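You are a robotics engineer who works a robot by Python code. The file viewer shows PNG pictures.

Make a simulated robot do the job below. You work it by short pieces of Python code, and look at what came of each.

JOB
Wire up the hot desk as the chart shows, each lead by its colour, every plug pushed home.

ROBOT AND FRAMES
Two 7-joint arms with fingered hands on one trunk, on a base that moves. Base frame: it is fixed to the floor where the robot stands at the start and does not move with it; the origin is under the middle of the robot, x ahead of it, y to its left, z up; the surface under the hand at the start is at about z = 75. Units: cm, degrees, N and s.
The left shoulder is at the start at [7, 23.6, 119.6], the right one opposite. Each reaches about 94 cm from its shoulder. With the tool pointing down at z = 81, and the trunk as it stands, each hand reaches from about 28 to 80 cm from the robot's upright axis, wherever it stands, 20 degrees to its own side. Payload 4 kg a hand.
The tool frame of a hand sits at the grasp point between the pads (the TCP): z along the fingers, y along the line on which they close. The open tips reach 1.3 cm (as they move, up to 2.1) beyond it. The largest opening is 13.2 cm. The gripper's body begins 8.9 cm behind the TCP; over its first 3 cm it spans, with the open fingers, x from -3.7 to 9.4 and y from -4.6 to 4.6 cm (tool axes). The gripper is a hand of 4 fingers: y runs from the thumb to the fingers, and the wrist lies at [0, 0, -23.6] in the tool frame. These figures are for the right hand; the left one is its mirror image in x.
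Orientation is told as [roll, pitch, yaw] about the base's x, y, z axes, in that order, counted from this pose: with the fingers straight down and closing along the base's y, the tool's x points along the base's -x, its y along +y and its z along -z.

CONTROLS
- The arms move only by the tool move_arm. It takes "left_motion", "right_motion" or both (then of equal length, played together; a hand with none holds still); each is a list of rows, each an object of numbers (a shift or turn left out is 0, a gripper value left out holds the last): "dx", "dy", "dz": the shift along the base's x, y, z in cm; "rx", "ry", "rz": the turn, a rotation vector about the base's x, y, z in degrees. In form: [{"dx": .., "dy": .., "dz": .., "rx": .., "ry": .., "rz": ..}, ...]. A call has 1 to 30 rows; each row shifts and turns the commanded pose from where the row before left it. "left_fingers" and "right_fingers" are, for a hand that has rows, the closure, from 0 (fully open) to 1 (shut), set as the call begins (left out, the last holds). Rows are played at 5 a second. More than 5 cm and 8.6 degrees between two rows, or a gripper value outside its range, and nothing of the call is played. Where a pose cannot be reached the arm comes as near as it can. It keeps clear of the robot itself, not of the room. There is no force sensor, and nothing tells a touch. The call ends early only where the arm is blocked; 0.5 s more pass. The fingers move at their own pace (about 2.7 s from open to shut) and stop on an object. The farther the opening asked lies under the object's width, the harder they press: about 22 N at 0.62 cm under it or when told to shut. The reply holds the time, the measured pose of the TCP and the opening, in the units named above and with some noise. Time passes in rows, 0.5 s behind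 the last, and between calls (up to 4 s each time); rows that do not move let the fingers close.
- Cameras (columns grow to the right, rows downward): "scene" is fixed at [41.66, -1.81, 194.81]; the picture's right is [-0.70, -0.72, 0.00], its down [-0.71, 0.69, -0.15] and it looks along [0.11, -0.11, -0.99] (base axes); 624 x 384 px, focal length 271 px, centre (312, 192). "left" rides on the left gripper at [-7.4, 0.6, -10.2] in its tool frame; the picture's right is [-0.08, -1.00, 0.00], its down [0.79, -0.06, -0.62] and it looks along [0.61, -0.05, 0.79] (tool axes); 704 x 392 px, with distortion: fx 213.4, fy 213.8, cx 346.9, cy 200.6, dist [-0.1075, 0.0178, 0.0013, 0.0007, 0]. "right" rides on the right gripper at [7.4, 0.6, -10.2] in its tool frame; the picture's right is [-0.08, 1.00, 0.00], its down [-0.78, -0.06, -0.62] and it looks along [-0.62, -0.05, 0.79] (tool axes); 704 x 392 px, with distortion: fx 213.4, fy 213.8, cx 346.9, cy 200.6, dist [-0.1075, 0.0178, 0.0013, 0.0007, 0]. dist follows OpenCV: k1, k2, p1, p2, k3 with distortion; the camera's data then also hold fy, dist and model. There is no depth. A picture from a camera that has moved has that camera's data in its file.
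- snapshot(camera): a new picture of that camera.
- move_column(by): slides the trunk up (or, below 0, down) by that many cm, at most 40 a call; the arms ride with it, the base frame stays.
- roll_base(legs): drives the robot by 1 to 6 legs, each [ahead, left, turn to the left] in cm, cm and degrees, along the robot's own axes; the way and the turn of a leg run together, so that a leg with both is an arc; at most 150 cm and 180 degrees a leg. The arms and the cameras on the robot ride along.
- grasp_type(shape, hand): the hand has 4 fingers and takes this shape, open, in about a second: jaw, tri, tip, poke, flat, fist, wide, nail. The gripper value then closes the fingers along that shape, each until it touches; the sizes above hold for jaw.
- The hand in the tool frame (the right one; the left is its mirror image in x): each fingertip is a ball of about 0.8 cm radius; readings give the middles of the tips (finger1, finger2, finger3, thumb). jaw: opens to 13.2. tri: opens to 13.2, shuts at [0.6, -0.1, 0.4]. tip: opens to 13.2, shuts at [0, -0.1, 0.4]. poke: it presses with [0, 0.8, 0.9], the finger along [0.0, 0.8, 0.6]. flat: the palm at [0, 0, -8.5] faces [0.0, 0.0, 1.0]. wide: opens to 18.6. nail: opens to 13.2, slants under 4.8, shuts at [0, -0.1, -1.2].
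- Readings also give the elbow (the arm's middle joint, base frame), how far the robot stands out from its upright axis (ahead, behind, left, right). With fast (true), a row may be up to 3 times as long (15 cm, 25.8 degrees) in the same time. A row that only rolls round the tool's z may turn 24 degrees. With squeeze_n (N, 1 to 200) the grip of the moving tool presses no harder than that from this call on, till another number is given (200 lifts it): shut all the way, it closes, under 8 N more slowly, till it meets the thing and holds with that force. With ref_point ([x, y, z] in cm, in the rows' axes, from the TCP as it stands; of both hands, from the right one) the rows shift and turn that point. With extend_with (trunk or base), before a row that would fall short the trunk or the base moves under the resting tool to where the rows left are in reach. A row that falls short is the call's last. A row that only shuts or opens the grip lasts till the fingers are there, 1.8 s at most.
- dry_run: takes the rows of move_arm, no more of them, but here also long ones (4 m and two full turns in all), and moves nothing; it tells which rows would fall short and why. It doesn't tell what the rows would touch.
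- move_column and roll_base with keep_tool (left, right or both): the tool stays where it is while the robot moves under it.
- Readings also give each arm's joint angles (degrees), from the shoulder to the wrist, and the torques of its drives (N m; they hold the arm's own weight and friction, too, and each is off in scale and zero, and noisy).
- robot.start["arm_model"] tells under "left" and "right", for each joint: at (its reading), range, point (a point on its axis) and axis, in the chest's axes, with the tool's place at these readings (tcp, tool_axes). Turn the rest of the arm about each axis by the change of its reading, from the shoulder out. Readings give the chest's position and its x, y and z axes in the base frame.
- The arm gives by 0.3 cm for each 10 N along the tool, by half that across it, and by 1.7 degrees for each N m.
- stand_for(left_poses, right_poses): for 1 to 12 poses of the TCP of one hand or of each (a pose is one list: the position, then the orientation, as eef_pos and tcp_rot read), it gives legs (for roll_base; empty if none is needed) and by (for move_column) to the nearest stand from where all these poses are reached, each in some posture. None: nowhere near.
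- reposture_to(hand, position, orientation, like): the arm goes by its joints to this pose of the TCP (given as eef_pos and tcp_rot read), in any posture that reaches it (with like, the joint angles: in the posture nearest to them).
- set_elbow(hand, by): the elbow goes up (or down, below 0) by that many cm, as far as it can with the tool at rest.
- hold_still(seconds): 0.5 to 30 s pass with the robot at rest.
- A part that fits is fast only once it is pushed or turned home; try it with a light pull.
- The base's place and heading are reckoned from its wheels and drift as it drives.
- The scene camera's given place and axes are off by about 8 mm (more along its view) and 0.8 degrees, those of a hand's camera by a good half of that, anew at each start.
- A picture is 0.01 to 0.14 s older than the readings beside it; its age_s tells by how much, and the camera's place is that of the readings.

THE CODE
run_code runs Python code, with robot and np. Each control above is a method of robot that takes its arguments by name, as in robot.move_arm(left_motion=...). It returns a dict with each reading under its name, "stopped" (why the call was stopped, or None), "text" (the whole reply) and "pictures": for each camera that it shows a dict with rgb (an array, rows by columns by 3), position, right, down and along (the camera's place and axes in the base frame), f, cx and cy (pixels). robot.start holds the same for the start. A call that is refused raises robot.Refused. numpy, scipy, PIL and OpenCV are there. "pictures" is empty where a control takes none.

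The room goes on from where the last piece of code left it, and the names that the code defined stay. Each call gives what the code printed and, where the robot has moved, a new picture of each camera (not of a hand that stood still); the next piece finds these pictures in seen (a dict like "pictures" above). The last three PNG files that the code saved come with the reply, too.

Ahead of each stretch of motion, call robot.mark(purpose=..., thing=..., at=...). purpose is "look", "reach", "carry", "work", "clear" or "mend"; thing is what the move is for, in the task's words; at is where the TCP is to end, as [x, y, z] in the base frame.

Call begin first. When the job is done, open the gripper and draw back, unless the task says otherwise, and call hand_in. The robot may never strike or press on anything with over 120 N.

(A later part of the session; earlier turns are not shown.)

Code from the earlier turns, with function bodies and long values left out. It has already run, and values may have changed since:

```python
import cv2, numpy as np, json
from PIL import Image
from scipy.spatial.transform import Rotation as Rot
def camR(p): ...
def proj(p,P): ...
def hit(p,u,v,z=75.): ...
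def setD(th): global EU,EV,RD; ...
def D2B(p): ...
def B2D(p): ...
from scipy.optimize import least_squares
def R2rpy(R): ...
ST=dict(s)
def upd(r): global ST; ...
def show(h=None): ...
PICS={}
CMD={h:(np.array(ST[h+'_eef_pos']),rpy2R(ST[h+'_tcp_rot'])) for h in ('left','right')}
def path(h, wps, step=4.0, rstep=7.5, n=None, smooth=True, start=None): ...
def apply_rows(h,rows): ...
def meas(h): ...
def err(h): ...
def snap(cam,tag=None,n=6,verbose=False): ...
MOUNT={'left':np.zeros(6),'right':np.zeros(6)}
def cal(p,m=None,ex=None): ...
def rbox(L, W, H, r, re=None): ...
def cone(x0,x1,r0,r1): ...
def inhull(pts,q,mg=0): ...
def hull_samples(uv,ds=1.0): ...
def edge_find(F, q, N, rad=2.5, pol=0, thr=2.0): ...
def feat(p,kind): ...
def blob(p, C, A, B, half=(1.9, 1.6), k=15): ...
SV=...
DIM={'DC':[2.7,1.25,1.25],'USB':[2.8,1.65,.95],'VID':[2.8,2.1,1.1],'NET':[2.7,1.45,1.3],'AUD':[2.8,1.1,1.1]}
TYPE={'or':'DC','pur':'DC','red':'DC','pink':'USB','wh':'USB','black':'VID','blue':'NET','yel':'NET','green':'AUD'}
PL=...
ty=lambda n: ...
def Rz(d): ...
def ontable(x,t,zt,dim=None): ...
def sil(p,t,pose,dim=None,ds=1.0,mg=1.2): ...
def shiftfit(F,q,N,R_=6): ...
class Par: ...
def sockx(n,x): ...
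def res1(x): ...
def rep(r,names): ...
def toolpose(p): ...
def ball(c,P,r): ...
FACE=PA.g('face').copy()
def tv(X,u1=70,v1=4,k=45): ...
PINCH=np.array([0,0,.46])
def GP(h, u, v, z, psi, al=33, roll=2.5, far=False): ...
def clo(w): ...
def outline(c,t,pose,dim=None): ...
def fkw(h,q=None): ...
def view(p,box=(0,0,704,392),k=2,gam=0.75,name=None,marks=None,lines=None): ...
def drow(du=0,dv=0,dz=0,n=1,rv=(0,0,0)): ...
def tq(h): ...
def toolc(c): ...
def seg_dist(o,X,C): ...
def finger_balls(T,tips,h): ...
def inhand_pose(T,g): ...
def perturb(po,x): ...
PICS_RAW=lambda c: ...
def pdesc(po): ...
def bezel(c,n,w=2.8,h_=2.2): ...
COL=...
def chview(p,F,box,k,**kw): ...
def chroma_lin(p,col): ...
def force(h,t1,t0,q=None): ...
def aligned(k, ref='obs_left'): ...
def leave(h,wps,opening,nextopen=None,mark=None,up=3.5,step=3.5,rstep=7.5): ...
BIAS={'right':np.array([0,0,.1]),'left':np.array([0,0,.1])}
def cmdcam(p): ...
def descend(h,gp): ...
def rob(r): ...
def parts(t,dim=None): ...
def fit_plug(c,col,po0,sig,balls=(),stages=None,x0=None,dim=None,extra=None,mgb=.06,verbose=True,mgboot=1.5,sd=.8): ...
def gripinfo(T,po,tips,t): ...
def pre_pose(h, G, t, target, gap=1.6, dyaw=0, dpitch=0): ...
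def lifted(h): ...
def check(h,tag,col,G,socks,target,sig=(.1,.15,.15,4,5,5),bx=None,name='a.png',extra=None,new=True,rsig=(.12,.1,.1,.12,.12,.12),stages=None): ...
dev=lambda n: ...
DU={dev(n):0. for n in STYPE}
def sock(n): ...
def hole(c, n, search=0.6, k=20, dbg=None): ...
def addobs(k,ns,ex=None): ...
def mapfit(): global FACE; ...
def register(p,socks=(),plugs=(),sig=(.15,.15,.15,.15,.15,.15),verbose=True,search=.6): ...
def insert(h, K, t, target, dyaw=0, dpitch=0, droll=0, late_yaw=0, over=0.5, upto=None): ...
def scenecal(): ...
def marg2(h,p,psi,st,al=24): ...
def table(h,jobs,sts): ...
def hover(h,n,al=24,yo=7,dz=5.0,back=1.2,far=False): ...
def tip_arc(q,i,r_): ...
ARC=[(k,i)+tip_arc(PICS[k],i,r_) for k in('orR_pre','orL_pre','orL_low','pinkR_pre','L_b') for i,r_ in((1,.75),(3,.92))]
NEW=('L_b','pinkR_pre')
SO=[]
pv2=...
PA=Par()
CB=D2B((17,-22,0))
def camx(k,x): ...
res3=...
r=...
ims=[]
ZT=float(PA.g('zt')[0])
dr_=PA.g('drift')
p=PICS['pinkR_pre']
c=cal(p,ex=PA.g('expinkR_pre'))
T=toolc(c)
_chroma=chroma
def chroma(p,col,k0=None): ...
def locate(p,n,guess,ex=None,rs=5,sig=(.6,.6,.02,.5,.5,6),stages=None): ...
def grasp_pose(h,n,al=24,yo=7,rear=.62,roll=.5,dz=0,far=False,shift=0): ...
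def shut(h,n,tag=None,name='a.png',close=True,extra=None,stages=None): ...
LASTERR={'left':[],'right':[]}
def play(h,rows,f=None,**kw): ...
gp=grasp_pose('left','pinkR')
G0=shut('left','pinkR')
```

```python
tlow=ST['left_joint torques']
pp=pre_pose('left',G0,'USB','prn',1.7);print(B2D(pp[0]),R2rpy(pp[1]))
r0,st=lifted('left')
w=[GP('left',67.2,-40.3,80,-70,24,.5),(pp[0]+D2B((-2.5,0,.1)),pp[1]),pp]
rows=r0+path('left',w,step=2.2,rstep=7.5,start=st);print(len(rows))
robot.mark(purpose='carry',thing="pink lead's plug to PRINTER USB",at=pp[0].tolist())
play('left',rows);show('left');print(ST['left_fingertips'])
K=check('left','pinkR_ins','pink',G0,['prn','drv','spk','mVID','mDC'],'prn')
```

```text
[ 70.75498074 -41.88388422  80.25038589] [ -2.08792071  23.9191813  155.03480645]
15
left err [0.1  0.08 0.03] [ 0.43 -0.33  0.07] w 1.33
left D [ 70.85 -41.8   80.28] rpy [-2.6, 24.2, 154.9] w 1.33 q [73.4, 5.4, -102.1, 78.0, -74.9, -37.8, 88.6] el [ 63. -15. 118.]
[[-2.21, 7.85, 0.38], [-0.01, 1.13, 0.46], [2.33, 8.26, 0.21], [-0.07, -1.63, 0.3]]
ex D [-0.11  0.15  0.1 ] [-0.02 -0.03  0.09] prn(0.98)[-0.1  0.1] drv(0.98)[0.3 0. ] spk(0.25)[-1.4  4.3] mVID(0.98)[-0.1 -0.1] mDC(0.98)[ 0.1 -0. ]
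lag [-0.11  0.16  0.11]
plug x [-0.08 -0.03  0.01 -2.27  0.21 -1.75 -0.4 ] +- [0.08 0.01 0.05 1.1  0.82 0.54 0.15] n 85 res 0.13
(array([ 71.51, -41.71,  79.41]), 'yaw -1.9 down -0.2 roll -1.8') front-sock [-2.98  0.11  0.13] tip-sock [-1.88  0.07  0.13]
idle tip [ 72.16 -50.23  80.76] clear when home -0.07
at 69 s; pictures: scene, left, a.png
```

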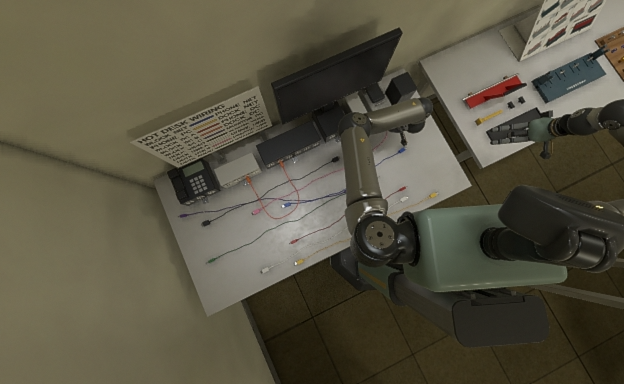

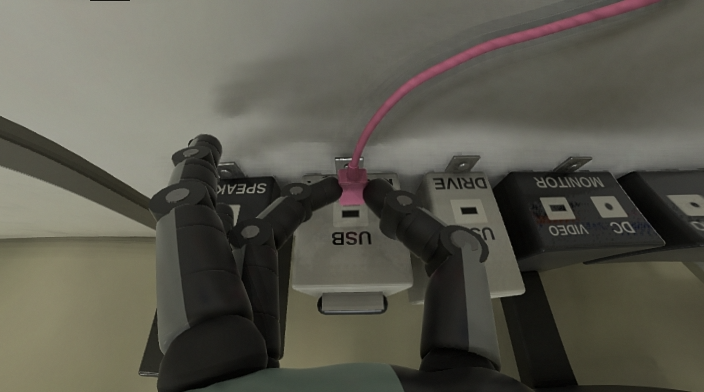

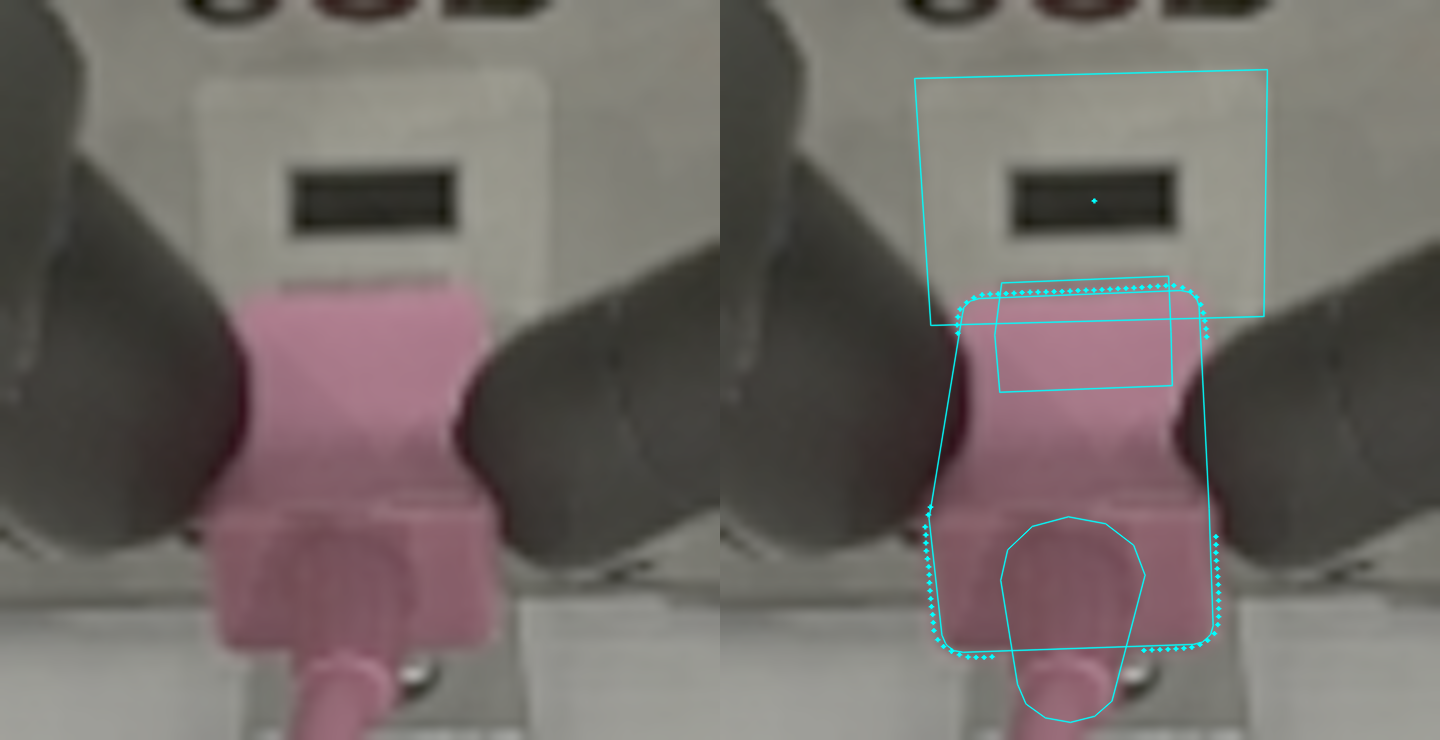

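```python
t0=ST['left_joint torques'];K0=K
rows,e_=insert('left',K,'USB','prn',droll=1.2,late_yaw=-1.6,over=.55)
robot.mark(purpose='work',thing="pink plug into PRINTER USB",at=e_[0].tolist())
play('left',rows);print(force('left',ST['left_joint torques'],t0),ST['left_fingertips'])
HS=(.5,.1,.2,.15,.15,.15)
K=check('left','pinkR_home','pink',K['G'],['drv','mVID','mDC'],'prn',rsig=HS)
```

```text
left err [-0.57 -0.07  0.17] [-0.07  0.07  0.26] w 1.1
(array([14.7, -1.2, -7.2]), array([-0.27, -0.96,  1.11, -1.89, -0.08,  0.12,  0.02])) [[-2.21, 7.85, 0.38], [0.01, 0.56, 0.15], [2.33, 8.26, 0.21], [0.01, -1.15, 0.15]]
ex D [-0.53  0.05  0.22] [ 0.05 -0.02  0.04] drv(0.98)[-0.  0.] mVID(0.97)[-0. -0.] mDC(0.98)[0. 0.]
lag [-0.53  0.07  0.22]
numpy/_core/fromnumeric.py:3860: RuntimeWarning: Mean of empty slice.
  return _methods._mean(a, axis=axis, dtype=dtype,
numpy/_core/_methods.py:144: RuntimeWarning: invalid value encountered in scalar divide
  ret = ret.dtype.type(ret / rcount)
plug x [0. 0. 0. 0. 0. 0. 0.] +- [0.1  0.15 0.15 4.   5.   5.   0.25] n 0 res nan
(array([ 74.62, -41.85,  79.39]), 'yaw -3.4 down 0.4 roll -1.1') front-sock [ 0.12 -0.07  0.09] tip-sock [ 1.22 -0.13  0.09]
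idle tip [ 75.05 -50.4   80.62] clear when home 0.13
at 71 s; pictures: scene, left, a.png
```

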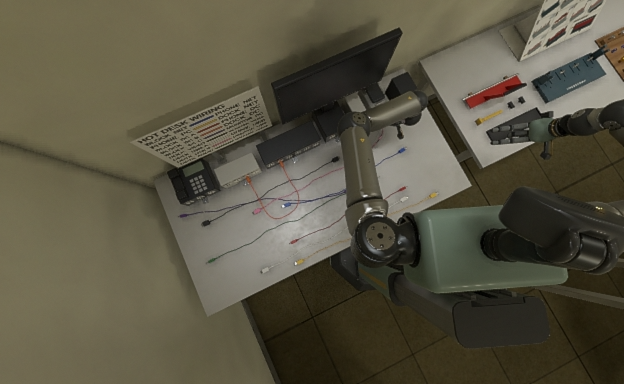

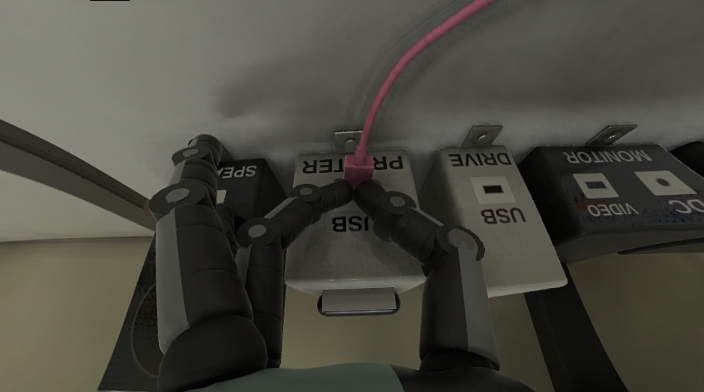

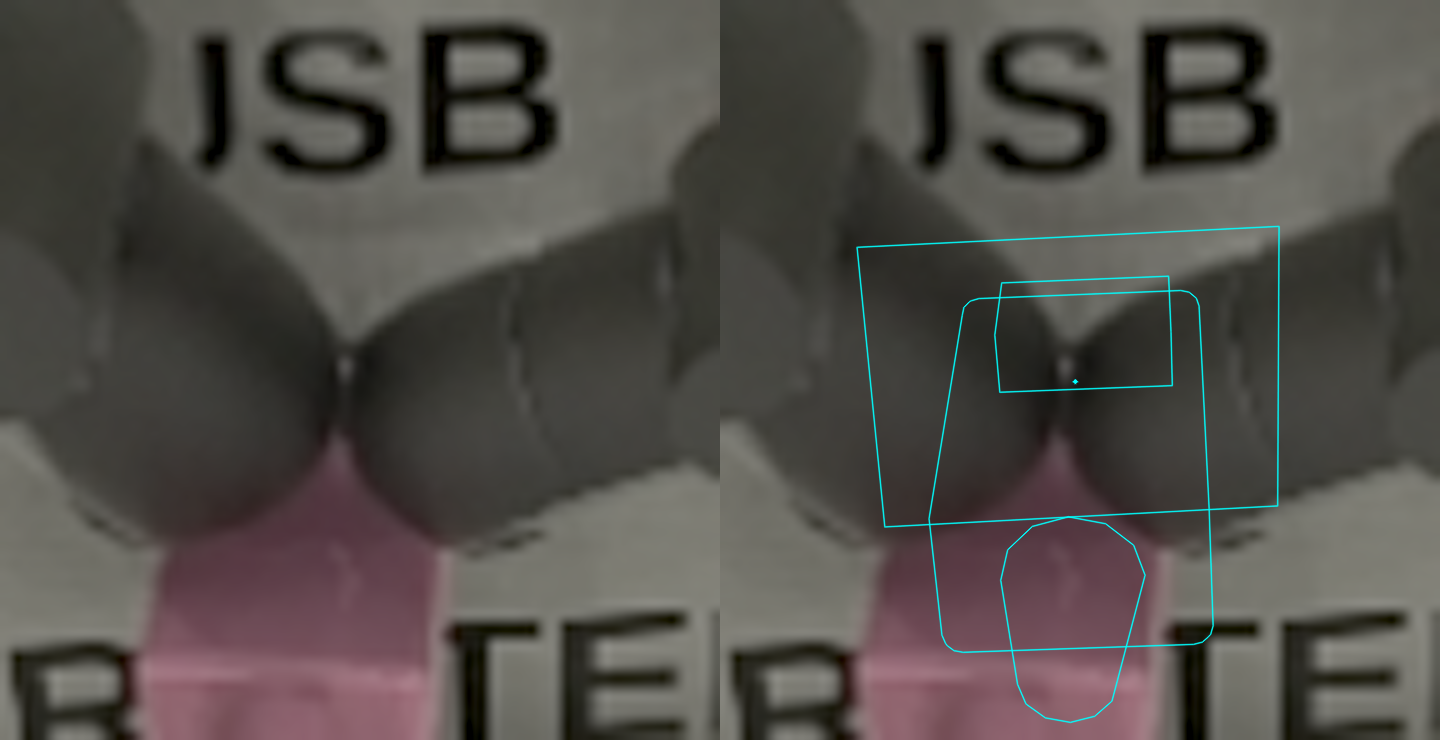

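```python
p=K['p'];c=K['c'];T=K['T']
def seated(n,t,out=0): return D2B(sock(n)-[DIM[t][0]/2+out,0,0]),RD@Rz(FACE[1])
bx=(310,135,410,225)
a=view(p,bx,8,gam=.55);b=view(p,bx,8,gam=.55,lines=outline(c,'USB',seated('prn','USB'))+[bezel(c,'prn')])
Image.fromarray(np.hstack([a,b])).save('a.png')
view(p,(150,110,330,260),7,gam=.5,name='b.png')
print([B2D(T[0]+T[1]@t_).round(2) for t_ in p['tips']],sock('prn'))
g=snap('right','R_obs');u=proj(cal(g),D2B(sock('prn')));print(u);view(g,(u[0]-60,u[1]-50,u[0]+60,u[1]+40),10,name='c.png');
```

```text
[array([ 71.06, -49.37,  78.67]), array([ 73.9 , -42.46,  80.16]), array([ 75.05, -50.4 ,  80.62]), array([ 74.12, -40.76,  80.26])] [ 75.81024729 -41.85847299  79.28869753]
[536.88337487 164.29527185]
at 71 s; pictures: a.png, b.png, c.png
```

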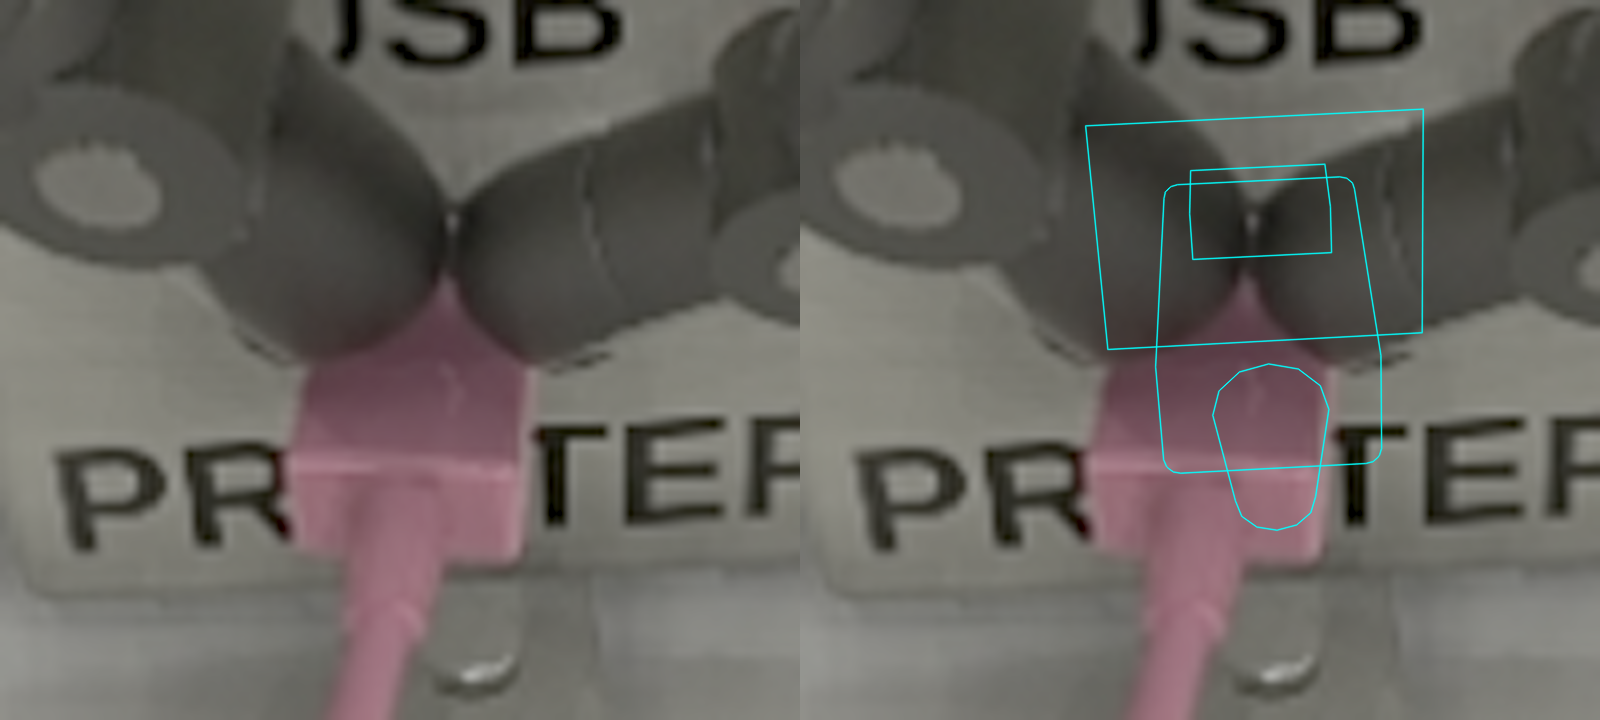

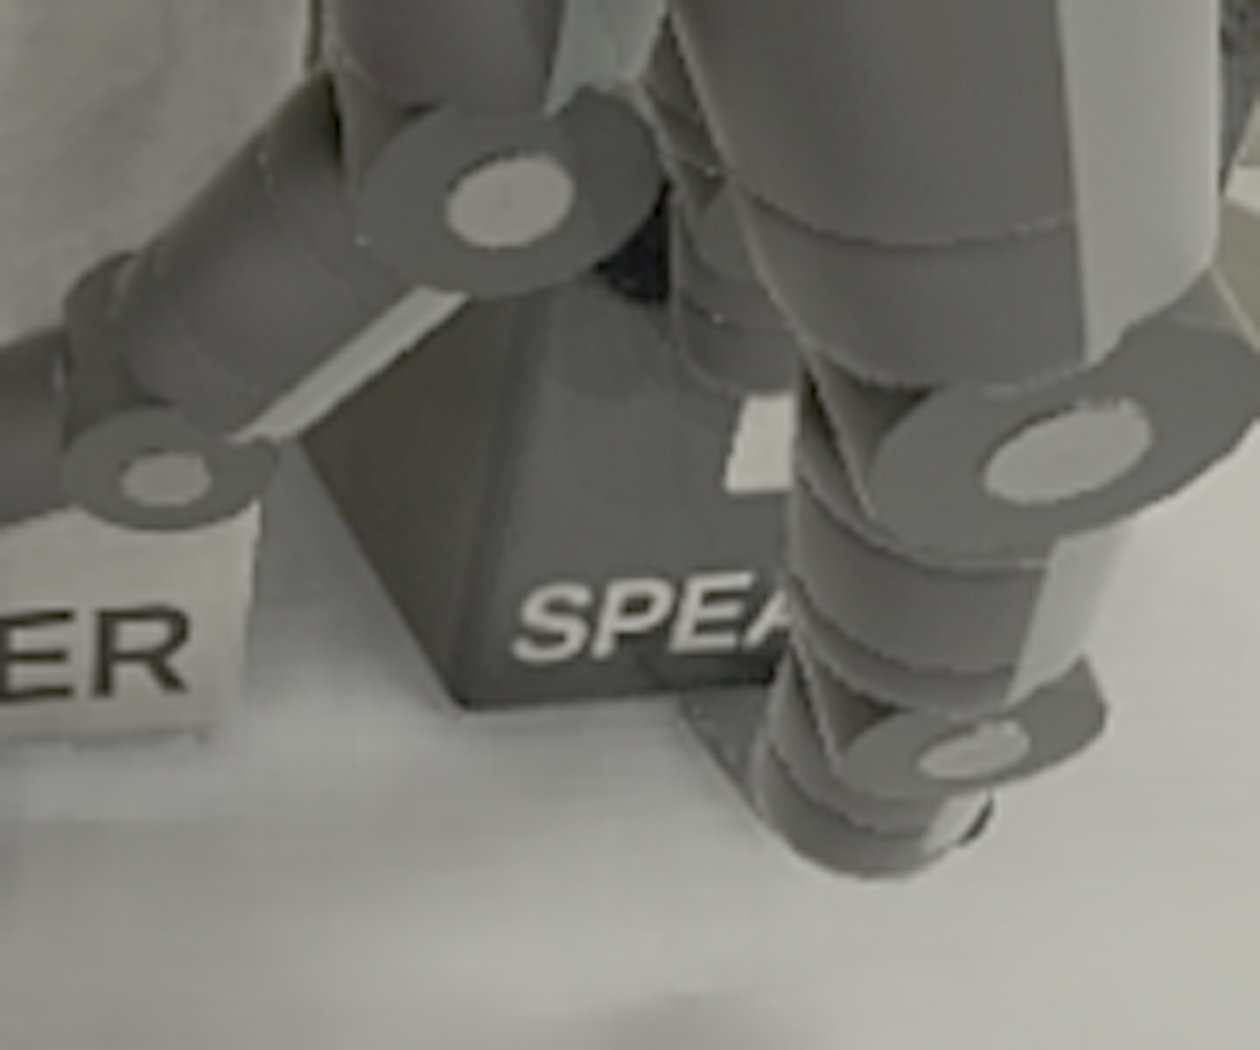

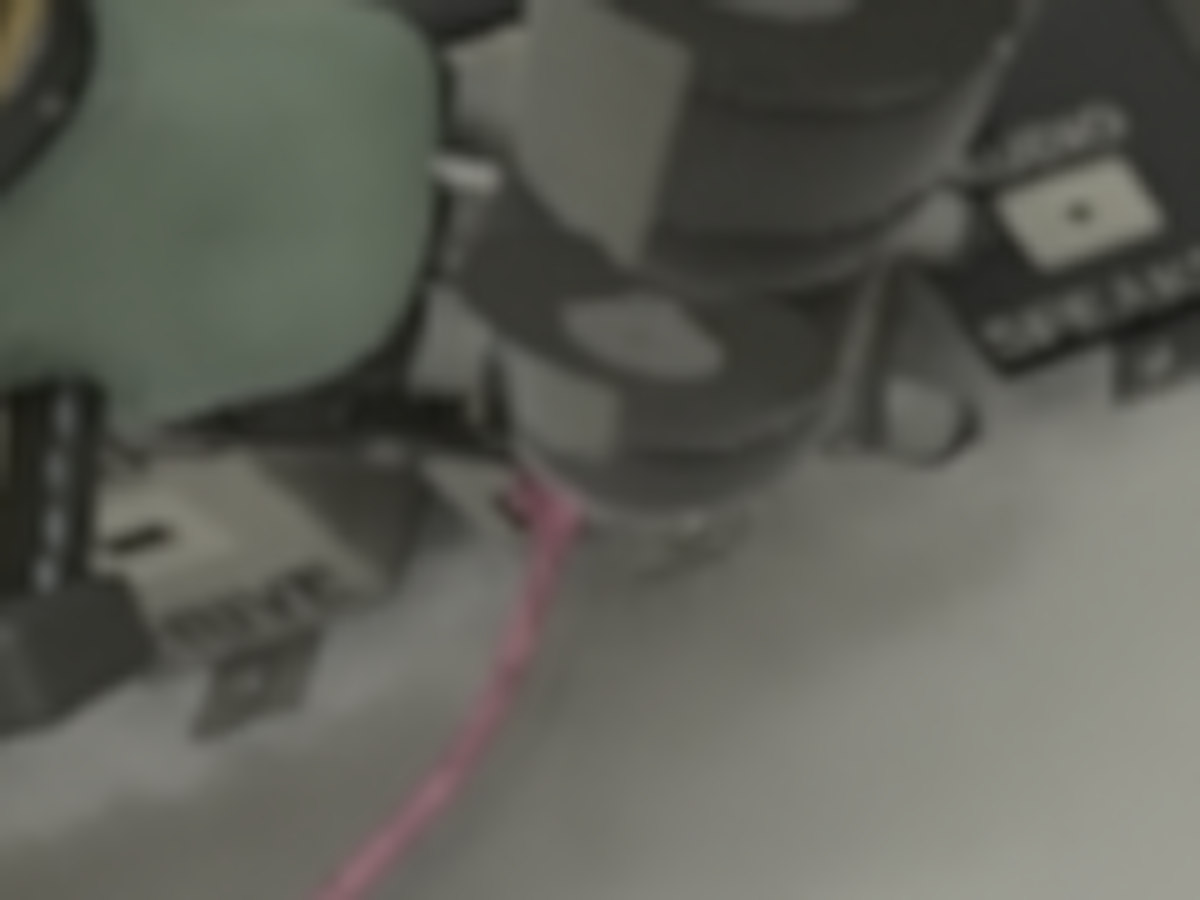

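```python
def raw(bx,k,x,y): return np.array([bx[2]-.5-(x+.5)/k,bx[3]-.5-(y+.5)/k])
L,W,H=DIM['USB']
pts=[((-L/2,W/2,H/2),raw(bx,8,287,452)),((-L/2,-W/2,H/2),raw(bx,8,524,468)),((-L/2,-W/2,-H/2),raw(bx,8,518,562)),((-L/2,W/2,-H/2),raw(bx,8,294,548)),((-L/2-1,0,0),raw(bx,8,382,635))]
s0_=seated('prn','USB')
def f(x):
    po=perturb(s0_,x);mouth=B2D(po[0]+po[1][:,0]*(L/2-x[0]))-sock('prn')
    e=[(proj(c,po[0]+po[1]@X)-m)/(.4 if i<4 else 1) for i,(X,m) in enumerate(pts)]
    a=proj(c,po[0]+po[1]@[-L/2+1.0,W/2,H/2]);b=proj(c,po[0]+po[1]@[-L/2+1.,-W/2,H/2])
    return np.r_[np.concatenate(e),mouth[1:]/.08,x[0]/1,x[3:]/15]
r=least_squares(f,[-.3,0,0,0,0,0]);print(r.x.round(2),r.fun.round(1),np.sqrt(np.diag(np.linalg.inv(r.jac.T@r.jac))).round(2))
po=perturb(s0_,r.x);po2,m=fit_plug(c,'pink',po,[.2,.1,.1,3,3,3],finger_balls(T,p['tips'],'left'),stages=[(chroma(c,'pink'),1.5,-1,2)]*3);print(pdesc(po2),B2D(po2[0]+po2[1][:,0]*L/2)-sock('prn'))
view(p,bx,10,gam=.55,lines=outline(c,'USB',po),marks=m,name='a.png');gripinfo(T,po,p['tips'],'USB')
```

```text
[ -0.51   0.33  -0.24   3.05 -10.71  -7.2 ] [-0.7  0.4  1.2  0.   0.6 -1.2 -1.2 -0.2 -0.7  1.4  1.   1.2 -0.5  0.2
 -0.7 -0.5] [0.08 0.02 0.05 0.99 1.2  1.03]
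plug x [-0.06  0.03  0.03 -0.4   0.01  2.32 -0.14] +- [0.08 0.02 0.09 1.7  2.9  0.91 0.19] n 65 res 0.29
(array([ 73.92, -41.49,  79.07]), 'yaw -5.5 down -10.6 roll 2.9') [-0.597875    0.24121108  0.0202537 ]
tips in plug frame (from front) [array([-3.17, -8.15,  0.49]), array([-1.07, -0.86,  1.15]), array([ 1.21, -8.55,  1.7 ]), array([-1.07,  0.85,  1.13])]
at 71 s; pictures: a.png
```

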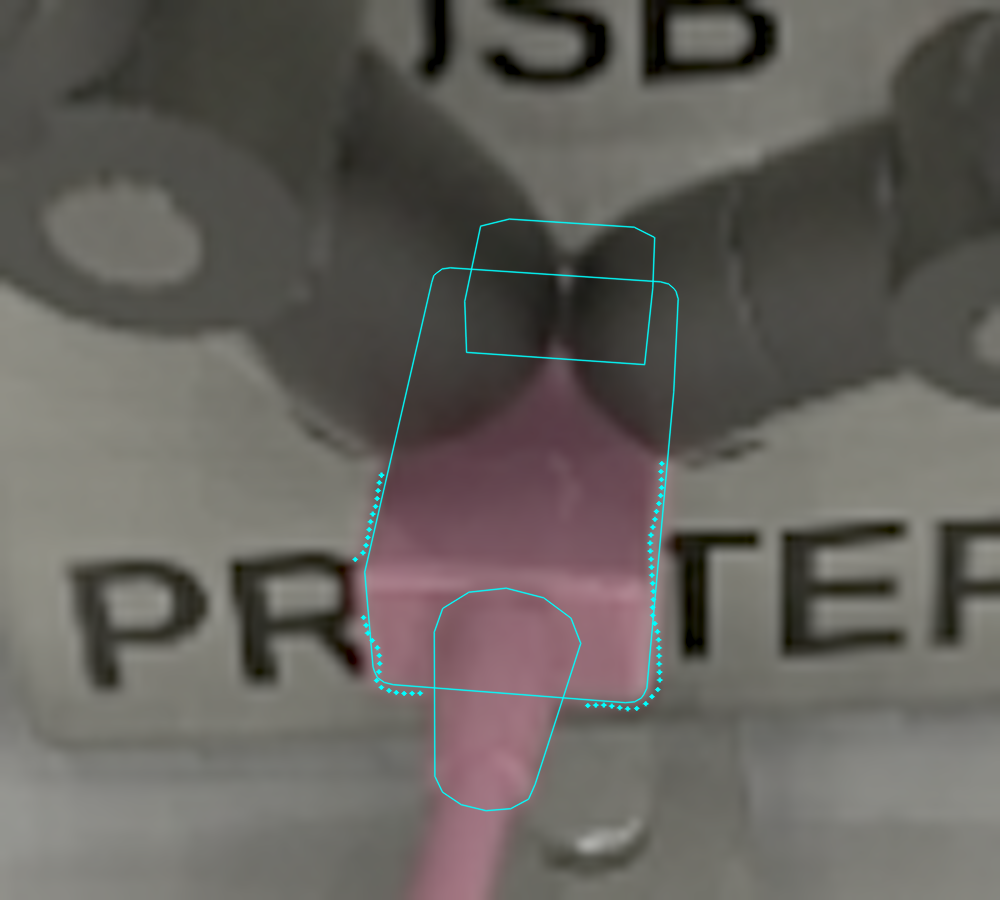

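```python
def pinchD(h): return B2D(CMD[h][0]+BIAS[h]+CMD[h][1]@PINCH)
print(pinchD('left'))
robot.mark(purpose='mend',thing="pink plug in PRINTER USB",at=D2B((73.1,-41.5,79.5)).tolist())
d=np.array([73.3,-41.55,79.0])-pinchD('left')-[-.1,.15,.1];print(d)
play('left',drow(-.55,0,.15)+drow(-.35,d[1]/2,0)+drow(d[0]+.9,d[1]/2,(d[2]-.15)*.45)+drow(0,0,(d[2]-.15)*.55),clo(2.7));print(ST['left_fingertips'])
p=snap('left','pinkR_re');q=cmdcam(p);ex=register(q,['drv','mVID','mDC'],sig=[.15]*6);c=cal(q,ex=ex);T=toolc(c)
bx=(305,150,405,240);a=view(p,bx,8,gam=.55);b=view(p,bx,8,gam=.55,lines=outline(c,'USB',seated('prn','USB'))+[bezel(c,'prn')])
Image.fromarray(np.hstack([a,b])).save('a.png')
```

```text
[ 74.61546124 -41.96943602  79.6842788 ]
[-1.21546124  0.26943602 -0.7842788 ]
left err [-0.06  0.08  0.02] [-0.21 -0.22  0.11] w 2.82
[[-2.26, 9.99, -1.07], [-0.04, 2.19, 0.58], [2.31, 10.24, -1.11], [0.03, -2.38, 0.43]]
ex D [-0.11  0.16  0.07] [-0.04 -0.    0.11] drv(0.98)[0.1 0.1] mVID(0.98)[-0.1 -0.1] mDC(0.98)[ 0. -0.]
at 73 s; pictures: scene, left, a.png
```

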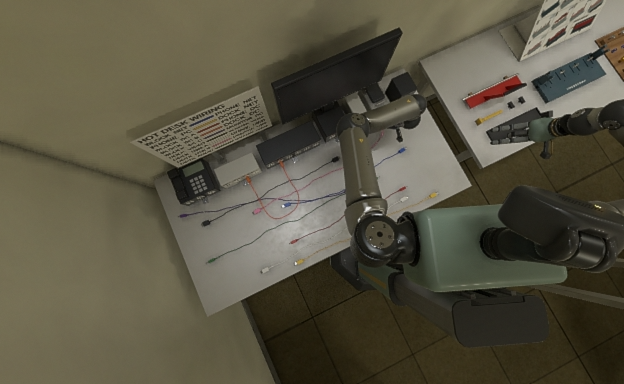

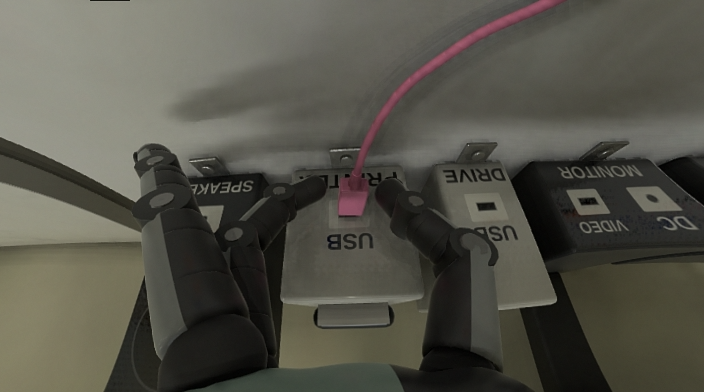

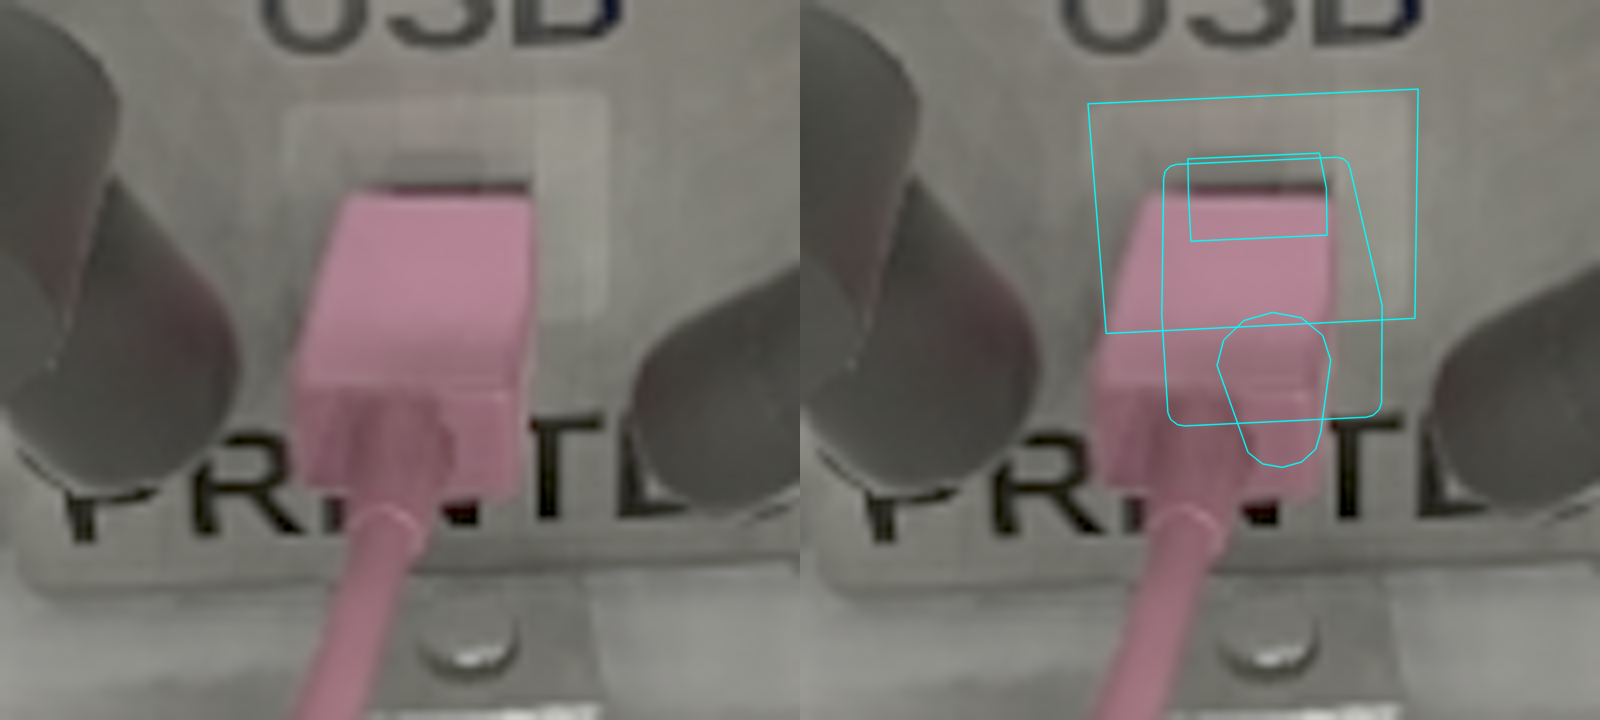

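```python
def fit_insock(c,col,target,po0,balls=(),stages=None,extra=None,msig=.05):
    t=TYPE[col];L=DIM[t][0];body=parts(t)[0];x=np.zeros(6);sig=np.array([.4,.4,.4,6,10,10])
    if stages is None:
        stages=[(chroma(c,col),r_,-1,2) for r_ in(4,3,2,1.5)] if col in COL else [(feat(c,'rgb'),r_,0,4) for r_ in(3,2,1.5,1.2)]
    for F,rd,pol,thr in stages:
        po=perturb(po0,x);I,J,Wt,N,uv=sil(c,t,po,ds=.8,mg=1.5);Xl=body[I]*(1-Wt[:,None])+body[J]*Wt[:,None];X=po[0]+Xl@po[1].T
        off,ok,b=edge_find(F,uv,N,rad=rd,thr=thr,pol=pol)
        for C,r_ in balls: ok&=seg_dist(c['position'],X,C)>r_+.06
        if extra is not None: ok&=extra(uv,Xl)
        m=(uv+N*off[:,None])[ok];Xl=Xl[ok];N=N[ok]
        def f(y):
            po=perturb(po0,y[:6]);a=B2D(po[1][:,0]);d=B2D(po[0])-sock(target);mouth=d+a*(.15-d[0])/a[0]
            e=((proj(c,po[0]+Xl@po[1].T)-m)*N).sum(1)-y[6];return np.r_[y[:6]/sig,y[6]/.3,mouth[1:]/msig,rob(e/.4)*.4/.8]
        r=least_squares(f,np.r_[x,0],x_scale=np.r_[sig,.25]);x=r.x[:6]
    po=perturb(po0,x);fr=B2D(po[0]+po[1][:,0]*L/2)-sock(target);cov=np.sqrt(np.diag(np.linalg.inv(r.jac.T@r.jac)))
    print(target,pdesc(po),'front-sock',fr.round(2),'+-',cov[0].round(2),'bias',r.x[6].round(2),'n',len(m),'res',(np.median(abs(r.fun[9:]))*.8).round(2));return po,m
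po,m=fit_insock(c,'pink','prn',perturb(s0_,np.array([-.5,.33,-.15,2,-7,-7.])))
view(p,bx,10,gam=.55,lines=outline(c,'USB',po),marks=m,name='a.png');gripinfo(T,po,p['tips'],'USB')
```

```text
prn (array([ 74.06, -41.49,  79.09]), 'yaw -8.6 down -7.0 roll 0.4') front-sock [-0.45  0.17 -0.04] +- 0.08 bias -0.34 n 132 res 0.18
tips in plug frame (from front) [array([ -4.52, -10.2 ,   0.3 ]), array([-2.05, -2.32, -0.25]), array([ -0.16, -10.44,   1.66]), array([-2.11,  2.23,  0.13])]
at 73 s; pictures: a.png
```

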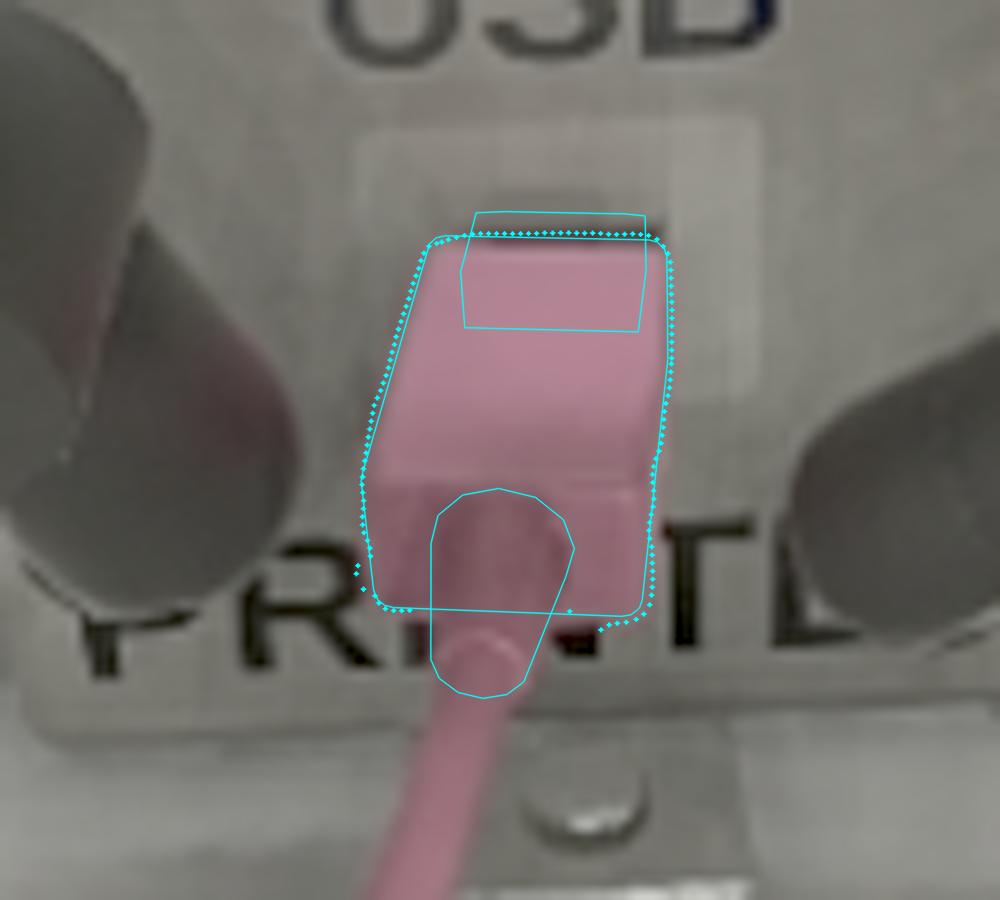

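```python
def about(h,point,rvD,shift=(0,0,0),start=None):
    p0,R_=start or CMD[h];Rr=Rot.from_rotvec(D2B(rvD),degrees=True).as_matrix();return point+Rr@(p0-point)+D2B(shift),Rr@R_
pc=CMD['left'][0]+CMD['left'][1]@PINCH
e_=about('left',pc,(-2,-6,-8),(.06,-.02,.03))
play('left',path('left',[e_],rstep=5));play('left',drow(n=1),1.0);print(ST['left_fingertips'])
p=snap('left','pinkR_re2');q=cmdcam(p);ex=register(q,['drv','mVID','mDC'],sig=[.15]*6);c=cal(q,ex=ex);T=toolc(c)
po,m=fit_insock(c,'pink','prn',po,finger_balls(T,p['tips'],'left'))
view(p,bx,10,gam=.55,lines=outline(c,'USB',po),marks=m,name='a.png');gripinfo(T,po,list(p['tips'])+[np.array([2.3,7.72,.42])],'USB')
```

```text
left err [ 0.07 -0.04  0.09] [ 0.02 -0.27  0.24] w 2.74
left err [ 0.02 -0.07  0.05] [ 0.05 -0.18  0.44] w 1.37
[[-2.28, 9.81, -0.79], [-0.05, 1.2, 0.39], [2.37, 9.95, -1.04], [0.0, -1.82, 0.27]]
ex D [-0.07  0.08  0.07] [-0.   -0.01  0.05] drv(0.97)[0. 0.] mVID(0.97)[ 0. -0.] mDC(0.00)[-28.   -5.1]
prn (array([ 73.85, -41.54,  79.17]), 'yaw -7.4 down -4.5 roll -2.1') front-sock [-0.65  0.15 -0.02] +- 0.1 bias -0.86 n 106 res 0.24
tips in plug frame (from front) [array([-5.65, -9.51, -0.67]), array([-2.01, -1.33, -0.17]), array([ -1.64, -10.35,   1.55]), array([-1.62,  1.65,  0.16]), array([-0.77, -8.12,  0.36])]
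at 75 s; pictures: scene, left, a.png
```

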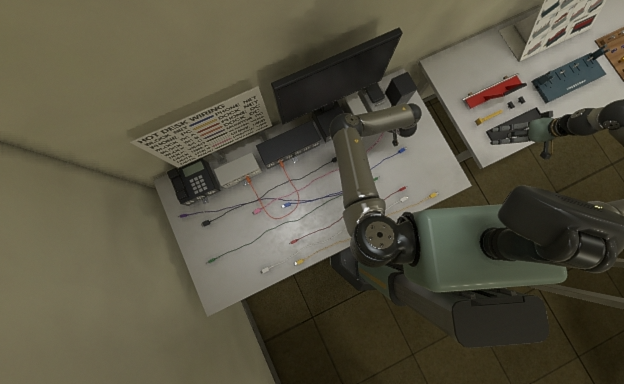

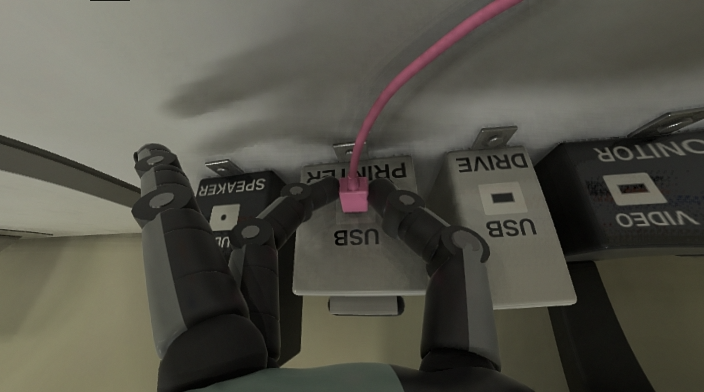

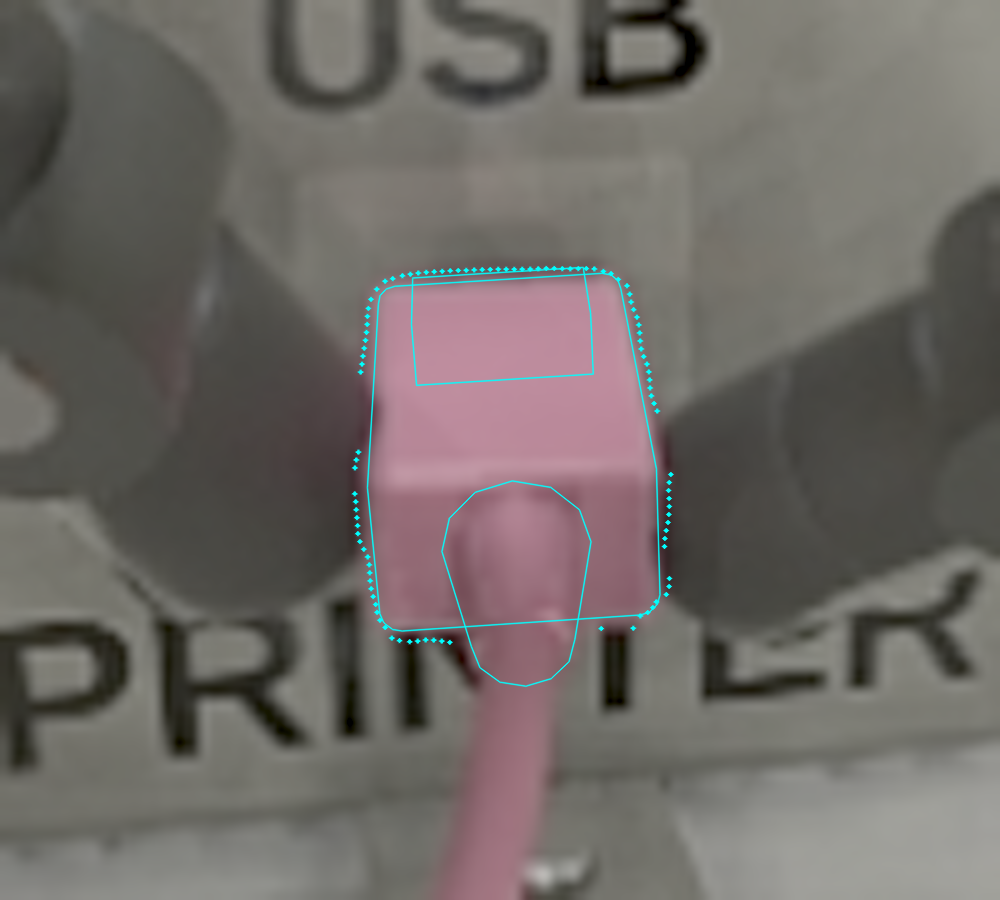

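```python
t0=ST['left_joint torques']
mouth=D2B(sock('prn')+[.2,0,0])+(CMD['left'][0]-T[0])
e1=about('left',mouth,(1.5,5.3,6.2));st_=CMD['left']
rows=path('left',[e1],rstep=3)+drow(1.05,n=4)
robot.mark(purpose='work',thing="pink plug into PRINTER USB",at=(e1[0]+D2B((1,0,0))).tolist())
G=(T[1].T@(po[0]-T[0]),T[1].T@po[1])
play('left',rows);print(force('left',ST['left_joint torques'],t0),ST['left_fingertips'])
K=check('left','pinkR_home2','pink',G,['drv','mVID','mDC'],'prn',rsig=HS)
```

```text
left err [-0.54  0.05 -0.02] [-0.    0.15 -0.02] w 1.34
(array([13.8, -1.6,  0.2]), array([ 0.09, -1.63, -0.12, -0.69, -0.06,  0.  , -0.08])) [[-2.31, 7.77, 0.34], [-0.05, 1.2, 0.39], [2.27, 7.69, 0.28], [0.05, -1.7, 0.31]]
ex D [-0.76  0.13  0.06] [ 0.1  -0.    0.06] drv(0.98)[0.1 0. ] mVID(0.98)[-0.4 -0.2] mDC(0.92)[0.1 0.2]
lag [-0.76  0.15  0.06]
plug x [-0.03 -0.07  0.01  2.77 -0.15 -0.07 -0.18] +- [0.09 0.01 0.05 0.97 0.7  0.43 0.14] n 103 res 0.13
(array([ 74.16, -41.79,  79.36]), 'yaw -1.6 down 1.2 roll 1.7') front-sock [-0.33  0.03  0.04] tip-sock [0.77 0.   0.02]
idle tip [ 74.45 -49.81  79.96] clear when home 0.28
at 77 s; pictures: scene, left, a.png
```

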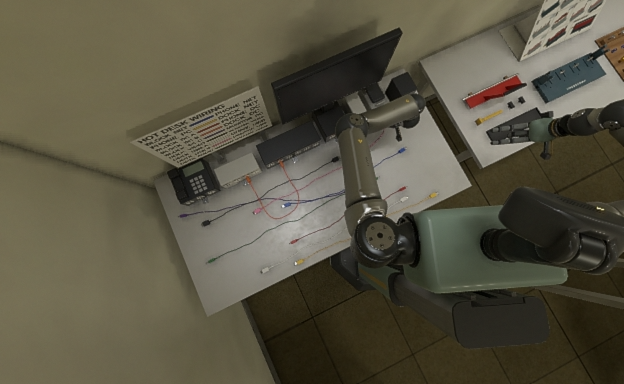

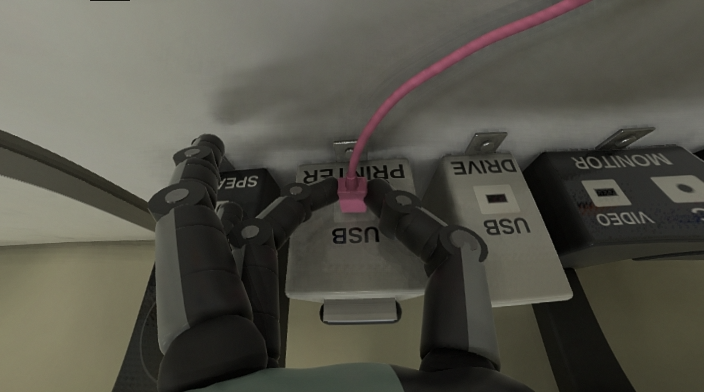

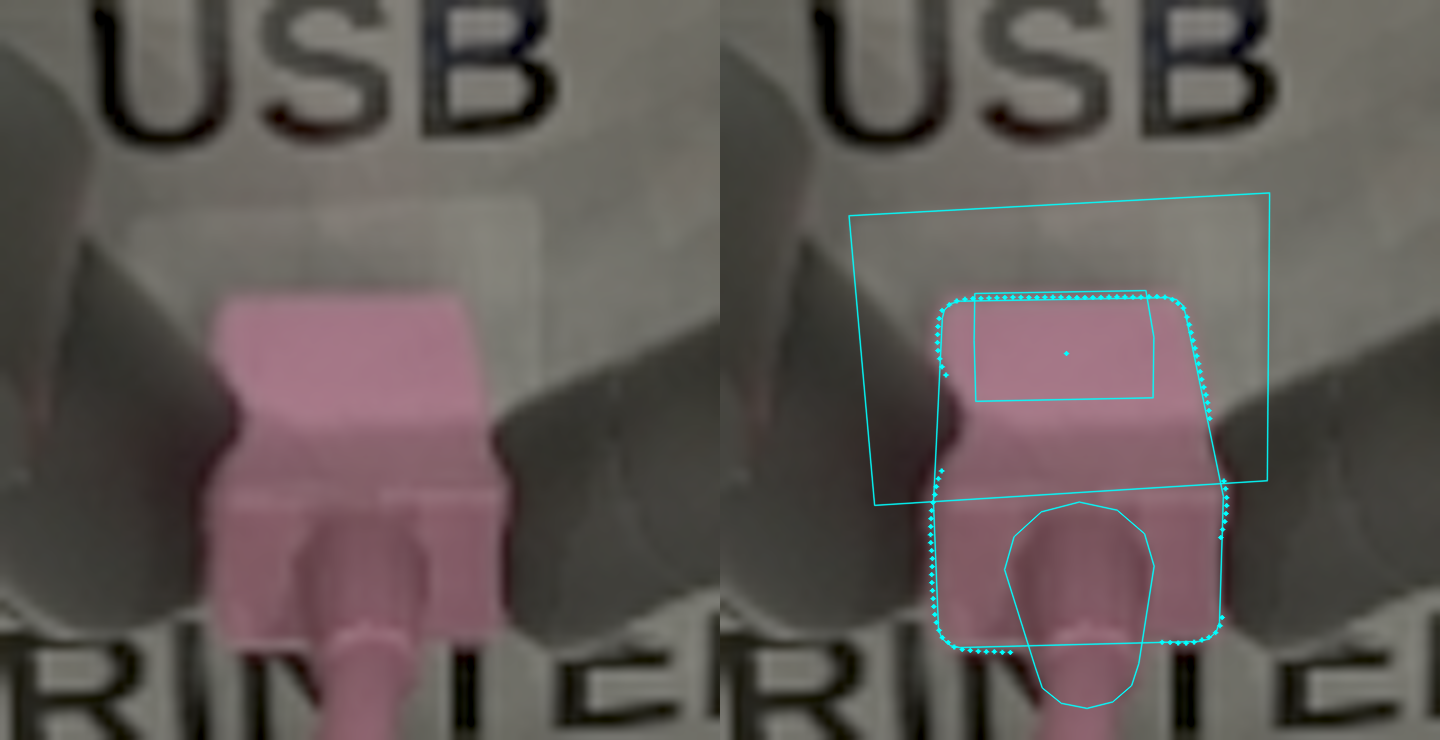

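```python
P1=K['T'][0].copy();po1=K['po']
play('left',drow(.4,n=2));print(force('left',ST['left_joint torques'],t0),ST['left_fingertips'])
K=check('left','pinkR_home3','pink',K['G'],['drv','mVID','mDC'],'prn',rsig=(.8,.1,.2,.15,.15,.15));print('advance',B2D(K['T'][0]-P1).round(2))
```

```text
left err [-0.7   0.13  0.17] [ 0.02  0.24 -0.12] w 1.35
(array([17.9, -1. ,  0.6]), array([-0.26, -2.36,  0.09, -1.1 , -0.1 , -0.01, -0.12])) [[-2.31, 7.77, 0.34], [-0.05, 1.2, 0.39], [2.27, 7.69, 0.28], [0.07, -1.56, 0.29]]
ex D [0. 0. 0.] [0. 0. 0.] drv(0.41)[ 3.9 -5.9] mVID(0.27)[-7.6 -1.5] mDC(0.26)[14.3  4.6]
lag [0. 0. 0.]
plug x [-0.03 -0.02  0.02 -0.02 -0.5   0.13 -0.22] +- [0.09 0.01 0.05 0.95 0.68 0.43 0.14] n 102 res 0.09
(array([ 75.29, -41.96,  79.32]), 'yaw -1.7 down 0.8 roll 1.6') front-sock [ 0.8  -0.14  0.02] tip-sock [ 1.9  -0.17 -0.  ]
idle tip [ 75.59 -49.96  79.92] clear when home 0.27
advance [ 1.16 -0.15 -0.06]
at 78 s; pictures: scene, a.png
```

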